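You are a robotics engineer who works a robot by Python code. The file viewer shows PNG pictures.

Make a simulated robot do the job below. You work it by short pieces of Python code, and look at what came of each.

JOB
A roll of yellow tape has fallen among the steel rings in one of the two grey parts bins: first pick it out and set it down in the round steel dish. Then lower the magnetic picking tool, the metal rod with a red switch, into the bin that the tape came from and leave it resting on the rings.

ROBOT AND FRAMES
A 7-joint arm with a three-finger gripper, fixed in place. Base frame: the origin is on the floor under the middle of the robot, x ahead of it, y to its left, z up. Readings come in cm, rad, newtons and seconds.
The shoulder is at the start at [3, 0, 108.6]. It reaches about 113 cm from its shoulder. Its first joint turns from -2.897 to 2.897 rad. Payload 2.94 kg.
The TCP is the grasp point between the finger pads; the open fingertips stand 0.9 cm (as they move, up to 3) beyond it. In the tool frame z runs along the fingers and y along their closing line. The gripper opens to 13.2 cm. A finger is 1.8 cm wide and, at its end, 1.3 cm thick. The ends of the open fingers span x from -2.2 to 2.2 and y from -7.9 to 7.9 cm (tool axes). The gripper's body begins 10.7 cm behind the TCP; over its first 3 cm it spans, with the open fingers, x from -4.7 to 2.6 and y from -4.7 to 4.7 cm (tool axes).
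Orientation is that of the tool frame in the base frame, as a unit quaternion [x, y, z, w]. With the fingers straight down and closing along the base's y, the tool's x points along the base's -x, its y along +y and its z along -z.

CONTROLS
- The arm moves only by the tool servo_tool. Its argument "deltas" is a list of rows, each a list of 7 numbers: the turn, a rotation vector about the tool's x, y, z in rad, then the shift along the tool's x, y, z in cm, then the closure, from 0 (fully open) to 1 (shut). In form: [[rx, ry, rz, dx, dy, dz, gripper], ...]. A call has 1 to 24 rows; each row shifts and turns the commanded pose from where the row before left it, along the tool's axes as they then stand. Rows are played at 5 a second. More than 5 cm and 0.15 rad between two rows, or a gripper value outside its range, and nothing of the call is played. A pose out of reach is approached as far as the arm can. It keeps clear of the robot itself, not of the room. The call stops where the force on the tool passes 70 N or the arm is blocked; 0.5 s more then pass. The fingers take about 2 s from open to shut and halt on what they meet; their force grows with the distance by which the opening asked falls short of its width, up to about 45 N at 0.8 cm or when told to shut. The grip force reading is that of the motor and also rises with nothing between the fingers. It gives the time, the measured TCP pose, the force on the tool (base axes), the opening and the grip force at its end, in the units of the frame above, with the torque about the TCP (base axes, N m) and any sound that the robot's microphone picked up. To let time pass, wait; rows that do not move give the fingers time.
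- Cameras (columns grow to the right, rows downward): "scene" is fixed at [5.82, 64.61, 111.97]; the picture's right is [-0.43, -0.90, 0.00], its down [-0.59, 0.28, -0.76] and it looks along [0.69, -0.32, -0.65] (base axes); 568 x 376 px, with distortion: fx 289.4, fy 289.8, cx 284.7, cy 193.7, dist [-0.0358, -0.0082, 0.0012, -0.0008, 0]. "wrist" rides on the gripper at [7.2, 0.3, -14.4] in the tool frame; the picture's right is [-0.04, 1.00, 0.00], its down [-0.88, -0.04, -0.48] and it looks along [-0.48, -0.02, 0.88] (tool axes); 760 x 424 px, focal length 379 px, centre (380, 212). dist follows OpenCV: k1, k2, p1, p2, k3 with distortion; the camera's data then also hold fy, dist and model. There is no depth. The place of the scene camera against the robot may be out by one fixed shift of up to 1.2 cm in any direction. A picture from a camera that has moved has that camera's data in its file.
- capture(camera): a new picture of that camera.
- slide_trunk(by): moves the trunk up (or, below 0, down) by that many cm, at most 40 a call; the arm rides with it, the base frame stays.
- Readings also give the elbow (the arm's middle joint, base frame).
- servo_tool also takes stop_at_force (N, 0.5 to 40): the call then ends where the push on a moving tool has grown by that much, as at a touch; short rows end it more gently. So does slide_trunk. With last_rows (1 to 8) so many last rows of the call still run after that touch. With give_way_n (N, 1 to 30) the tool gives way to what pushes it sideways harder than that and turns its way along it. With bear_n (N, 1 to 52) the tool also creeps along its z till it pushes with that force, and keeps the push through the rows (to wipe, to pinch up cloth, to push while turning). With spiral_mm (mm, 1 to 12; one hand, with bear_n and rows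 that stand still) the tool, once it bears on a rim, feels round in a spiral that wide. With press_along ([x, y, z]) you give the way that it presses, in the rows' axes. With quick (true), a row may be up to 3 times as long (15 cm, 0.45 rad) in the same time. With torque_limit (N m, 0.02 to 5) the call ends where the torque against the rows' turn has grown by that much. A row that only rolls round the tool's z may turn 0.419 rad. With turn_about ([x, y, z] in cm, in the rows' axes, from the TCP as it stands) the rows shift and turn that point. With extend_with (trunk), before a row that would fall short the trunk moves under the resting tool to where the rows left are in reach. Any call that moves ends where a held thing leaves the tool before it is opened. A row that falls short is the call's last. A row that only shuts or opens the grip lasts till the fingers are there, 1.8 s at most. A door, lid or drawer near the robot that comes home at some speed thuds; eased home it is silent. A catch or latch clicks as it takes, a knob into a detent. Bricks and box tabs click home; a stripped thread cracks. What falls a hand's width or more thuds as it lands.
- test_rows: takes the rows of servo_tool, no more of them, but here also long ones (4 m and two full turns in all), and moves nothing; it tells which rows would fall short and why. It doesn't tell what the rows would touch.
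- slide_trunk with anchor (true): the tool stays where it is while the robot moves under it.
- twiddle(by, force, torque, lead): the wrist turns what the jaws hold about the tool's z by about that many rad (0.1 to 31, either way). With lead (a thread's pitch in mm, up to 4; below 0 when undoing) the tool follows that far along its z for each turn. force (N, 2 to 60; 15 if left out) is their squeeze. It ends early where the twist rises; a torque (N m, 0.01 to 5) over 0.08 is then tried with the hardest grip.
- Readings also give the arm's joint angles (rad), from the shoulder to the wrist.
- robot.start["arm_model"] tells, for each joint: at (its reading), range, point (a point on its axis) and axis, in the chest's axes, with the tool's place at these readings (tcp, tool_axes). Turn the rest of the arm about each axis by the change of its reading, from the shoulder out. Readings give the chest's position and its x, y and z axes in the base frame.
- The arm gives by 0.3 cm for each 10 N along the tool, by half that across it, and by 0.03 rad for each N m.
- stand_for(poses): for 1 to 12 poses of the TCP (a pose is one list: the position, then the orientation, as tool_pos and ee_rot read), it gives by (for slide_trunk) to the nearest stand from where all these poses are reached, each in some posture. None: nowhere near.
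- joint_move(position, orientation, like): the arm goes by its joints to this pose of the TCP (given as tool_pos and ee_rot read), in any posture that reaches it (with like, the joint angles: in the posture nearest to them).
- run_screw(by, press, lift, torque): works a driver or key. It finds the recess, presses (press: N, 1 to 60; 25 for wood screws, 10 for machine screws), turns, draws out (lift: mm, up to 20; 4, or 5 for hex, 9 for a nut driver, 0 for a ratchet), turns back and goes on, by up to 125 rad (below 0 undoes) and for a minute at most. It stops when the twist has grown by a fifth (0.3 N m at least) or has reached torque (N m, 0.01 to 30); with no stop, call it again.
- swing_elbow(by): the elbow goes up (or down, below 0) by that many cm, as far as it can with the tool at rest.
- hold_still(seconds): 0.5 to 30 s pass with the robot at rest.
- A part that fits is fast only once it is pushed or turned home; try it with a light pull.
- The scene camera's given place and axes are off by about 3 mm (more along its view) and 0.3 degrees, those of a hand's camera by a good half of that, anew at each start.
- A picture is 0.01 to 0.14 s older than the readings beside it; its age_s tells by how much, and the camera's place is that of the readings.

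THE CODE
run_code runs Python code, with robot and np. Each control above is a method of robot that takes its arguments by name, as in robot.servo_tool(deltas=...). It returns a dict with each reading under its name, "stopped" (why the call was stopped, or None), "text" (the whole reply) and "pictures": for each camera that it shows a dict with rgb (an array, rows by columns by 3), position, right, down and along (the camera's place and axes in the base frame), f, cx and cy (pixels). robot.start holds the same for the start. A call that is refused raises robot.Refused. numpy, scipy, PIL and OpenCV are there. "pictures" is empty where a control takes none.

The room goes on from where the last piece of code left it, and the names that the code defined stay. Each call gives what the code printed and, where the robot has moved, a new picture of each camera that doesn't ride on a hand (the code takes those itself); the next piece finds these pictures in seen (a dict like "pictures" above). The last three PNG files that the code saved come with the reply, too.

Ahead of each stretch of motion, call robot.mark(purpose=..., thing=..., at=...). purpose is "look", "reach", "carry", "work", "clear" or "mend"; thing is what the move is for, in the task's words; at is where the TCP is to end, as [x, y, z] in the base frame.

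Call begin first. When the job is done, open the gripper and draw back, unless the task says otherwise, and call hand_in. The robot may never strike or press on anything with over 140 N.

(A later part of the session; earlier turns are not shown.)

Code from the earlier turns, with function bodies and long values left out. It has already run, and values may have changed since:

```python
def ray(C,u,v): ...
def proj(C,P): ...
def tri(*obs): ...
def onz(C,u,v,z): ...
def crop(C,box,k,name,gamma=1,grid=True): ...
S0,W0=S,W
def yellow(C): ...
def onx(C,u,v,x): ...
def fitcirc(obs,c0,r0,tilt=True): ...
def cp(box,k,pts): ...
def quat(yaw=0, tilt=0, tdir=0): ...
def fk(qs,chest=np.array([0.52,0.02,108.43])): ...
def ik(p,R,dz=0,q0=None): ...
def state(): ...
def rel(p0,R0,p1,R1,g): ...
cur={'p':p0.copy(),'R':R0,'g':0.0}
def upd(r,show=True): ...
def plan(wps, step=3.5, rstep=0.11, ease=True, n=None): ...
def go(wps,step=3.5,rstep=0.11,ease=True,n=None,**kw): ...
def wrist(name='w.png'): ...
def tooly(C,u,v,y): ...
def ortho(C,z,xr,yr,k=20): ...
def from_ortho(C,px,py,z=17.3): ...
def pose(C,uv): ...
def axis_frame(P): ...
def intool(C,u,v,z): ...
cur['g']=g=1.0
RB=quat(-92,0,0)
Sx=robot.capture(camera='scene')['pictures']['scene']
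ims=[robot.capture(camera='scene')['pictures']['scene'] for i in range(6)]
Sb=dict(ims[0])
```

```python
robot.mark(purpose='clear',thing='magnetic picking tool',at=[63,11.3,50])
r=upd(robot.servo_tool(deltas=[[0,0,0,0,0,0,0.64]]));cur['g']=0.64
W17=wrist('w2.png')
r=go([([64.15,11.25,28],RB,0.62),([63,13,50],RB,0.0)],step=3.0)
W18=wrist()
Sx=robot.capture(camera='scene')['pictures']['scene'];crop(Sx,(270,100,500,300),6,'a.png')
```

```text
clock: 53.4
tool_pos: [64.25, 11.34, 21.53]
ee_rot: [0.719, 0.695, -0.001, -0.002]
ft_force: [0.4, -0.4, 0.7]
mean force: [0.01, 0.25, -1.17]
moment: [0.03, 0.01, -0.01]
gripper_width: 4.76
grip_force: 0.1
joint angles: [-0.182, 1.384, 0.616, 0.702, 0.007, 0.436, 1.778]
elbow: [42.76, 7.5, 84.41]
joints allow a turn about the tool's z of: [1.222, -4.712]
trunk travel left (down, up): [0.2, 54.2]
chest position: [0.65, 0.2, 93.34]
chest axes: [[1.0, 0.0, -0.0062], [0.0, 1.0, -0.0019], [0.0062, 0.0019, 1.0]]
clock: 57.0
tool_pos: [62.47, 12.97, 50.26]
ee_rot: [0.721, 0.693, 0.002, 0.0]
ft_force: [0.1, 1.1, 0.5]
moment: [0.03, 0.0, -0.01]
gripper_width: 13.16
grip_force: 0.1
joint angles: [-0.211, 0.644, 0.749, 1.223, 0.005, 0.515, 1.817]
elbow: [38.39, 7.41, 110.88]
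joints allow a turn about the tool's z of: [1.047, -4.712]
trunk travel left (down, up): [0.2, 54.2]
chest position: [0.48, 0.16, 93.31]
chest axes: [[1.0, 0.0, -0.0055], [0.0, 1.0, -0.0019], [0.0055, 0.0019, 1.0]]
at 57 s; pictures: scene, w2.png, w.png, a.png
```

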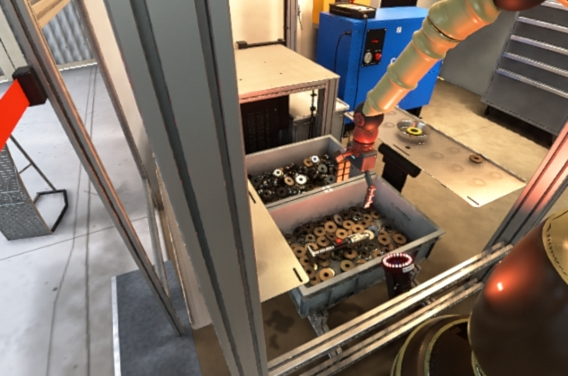

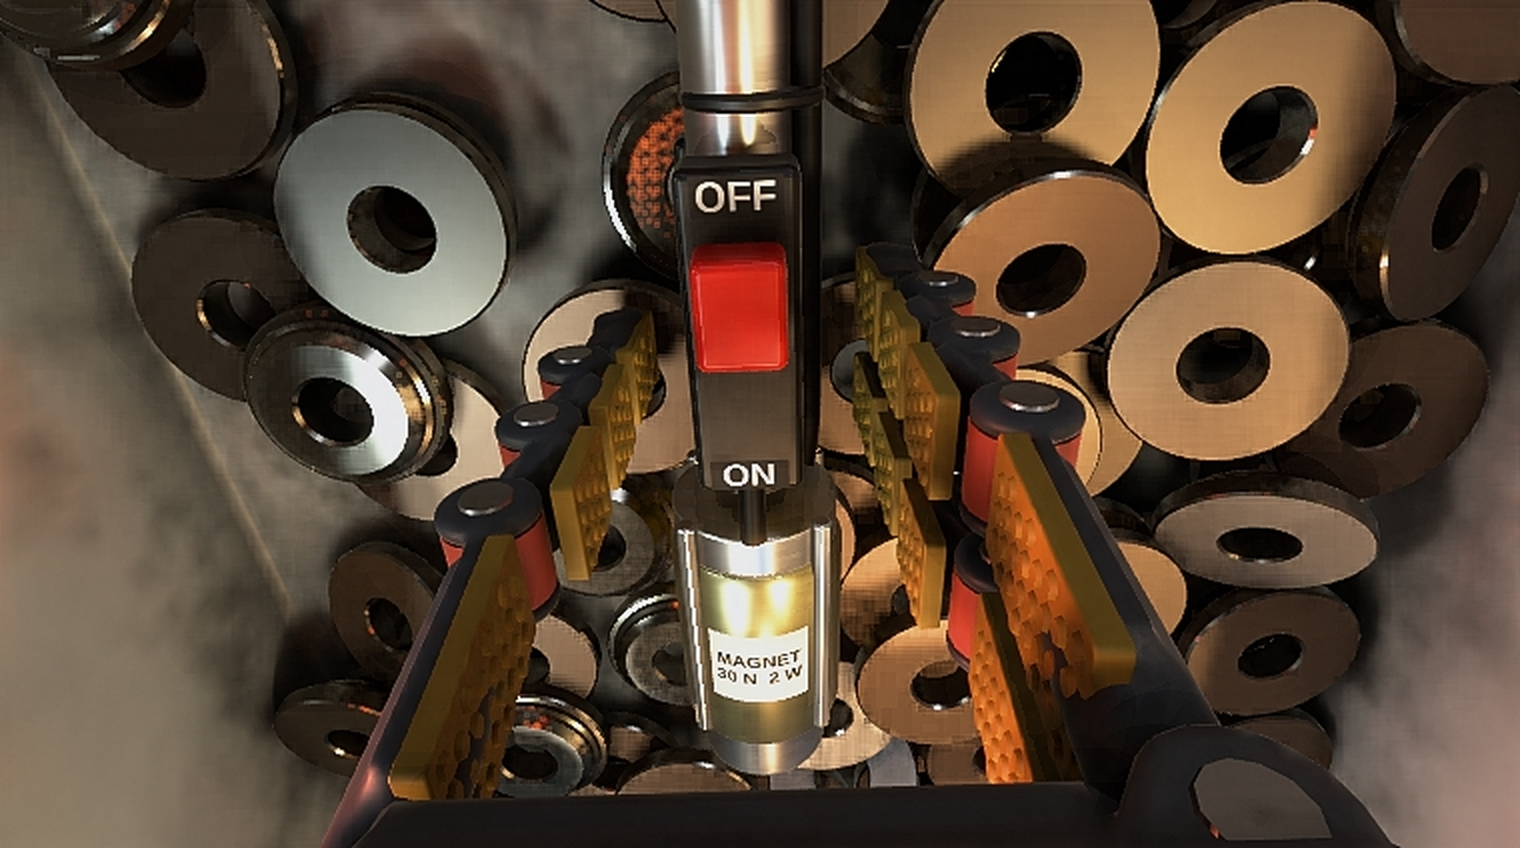

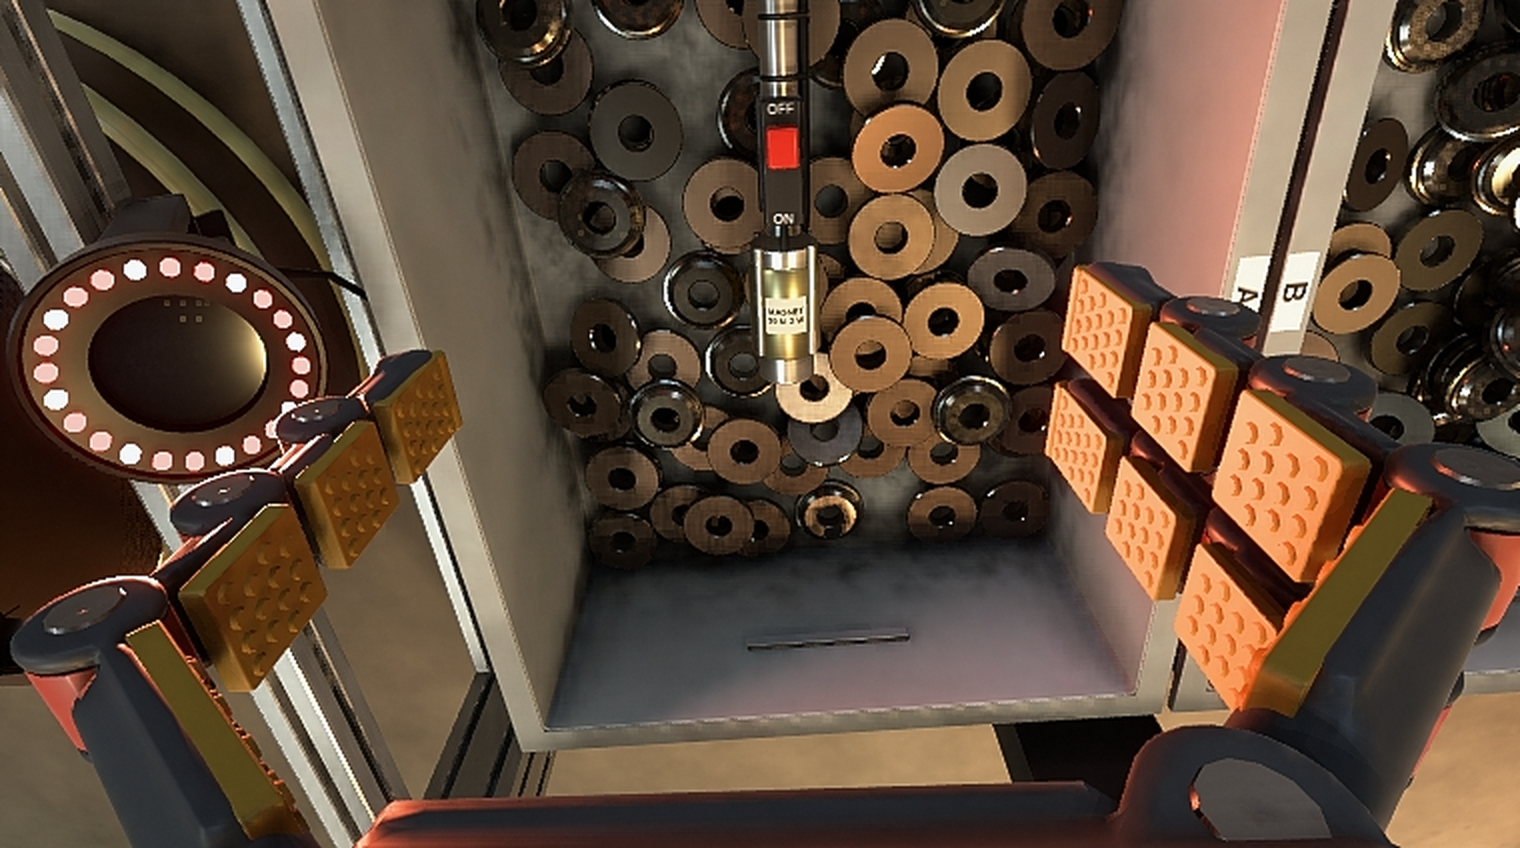

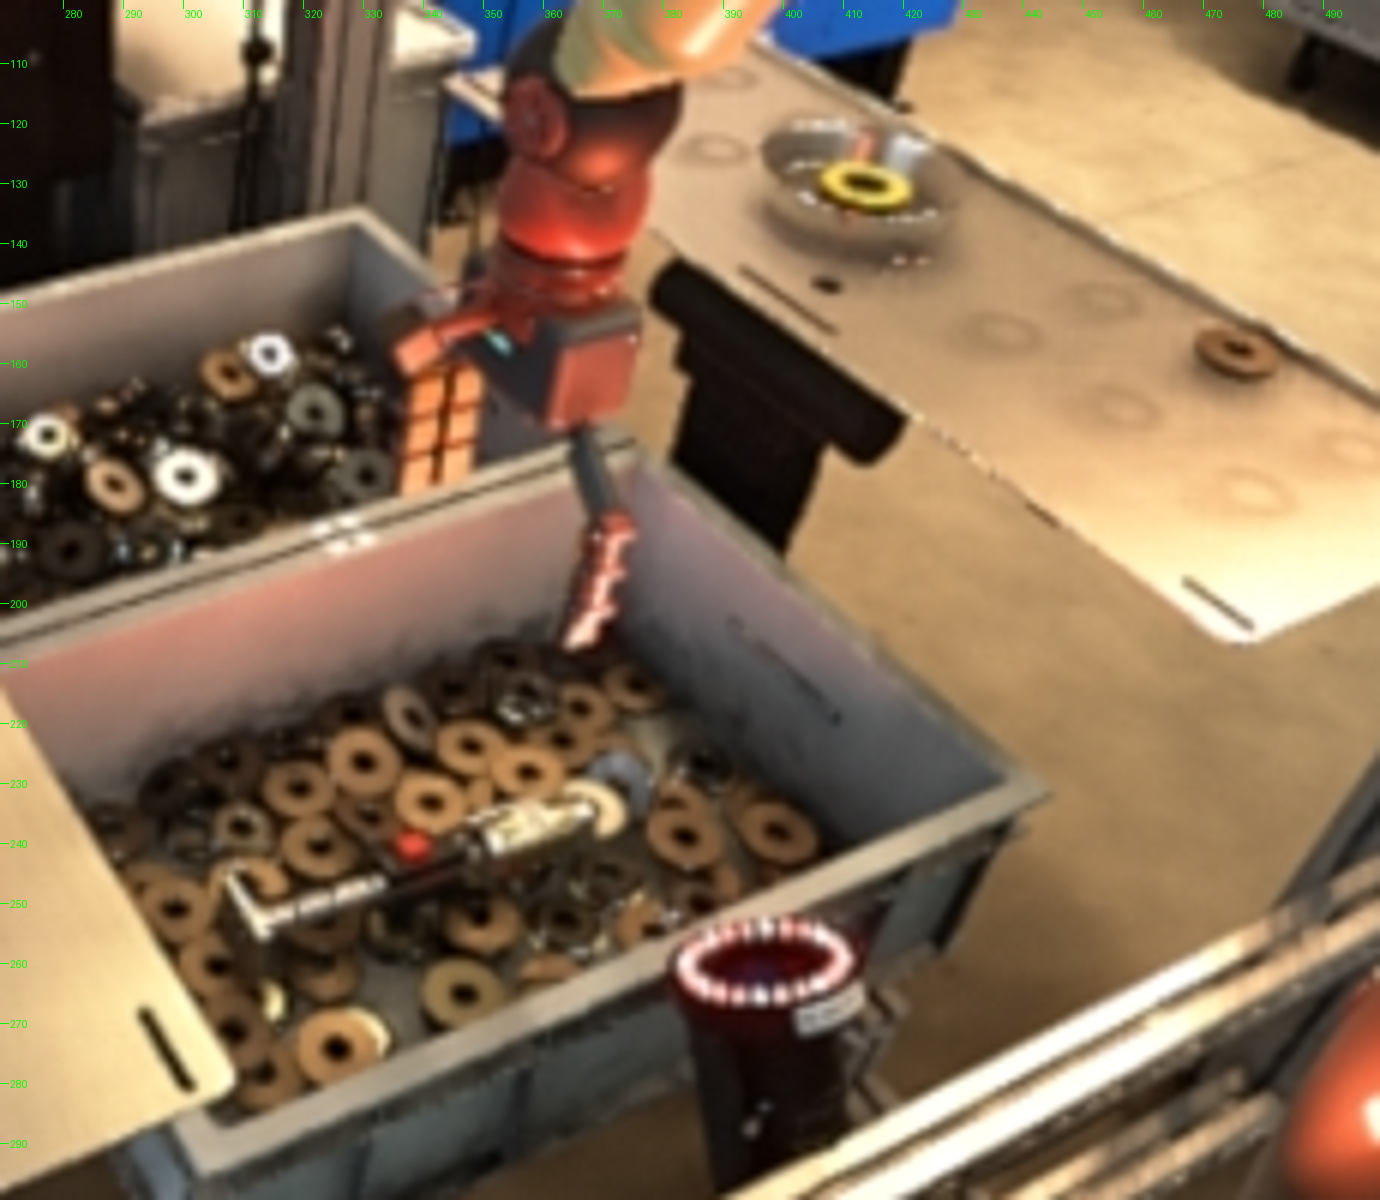

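Request:
hand_in()

```text
Handed in.
```

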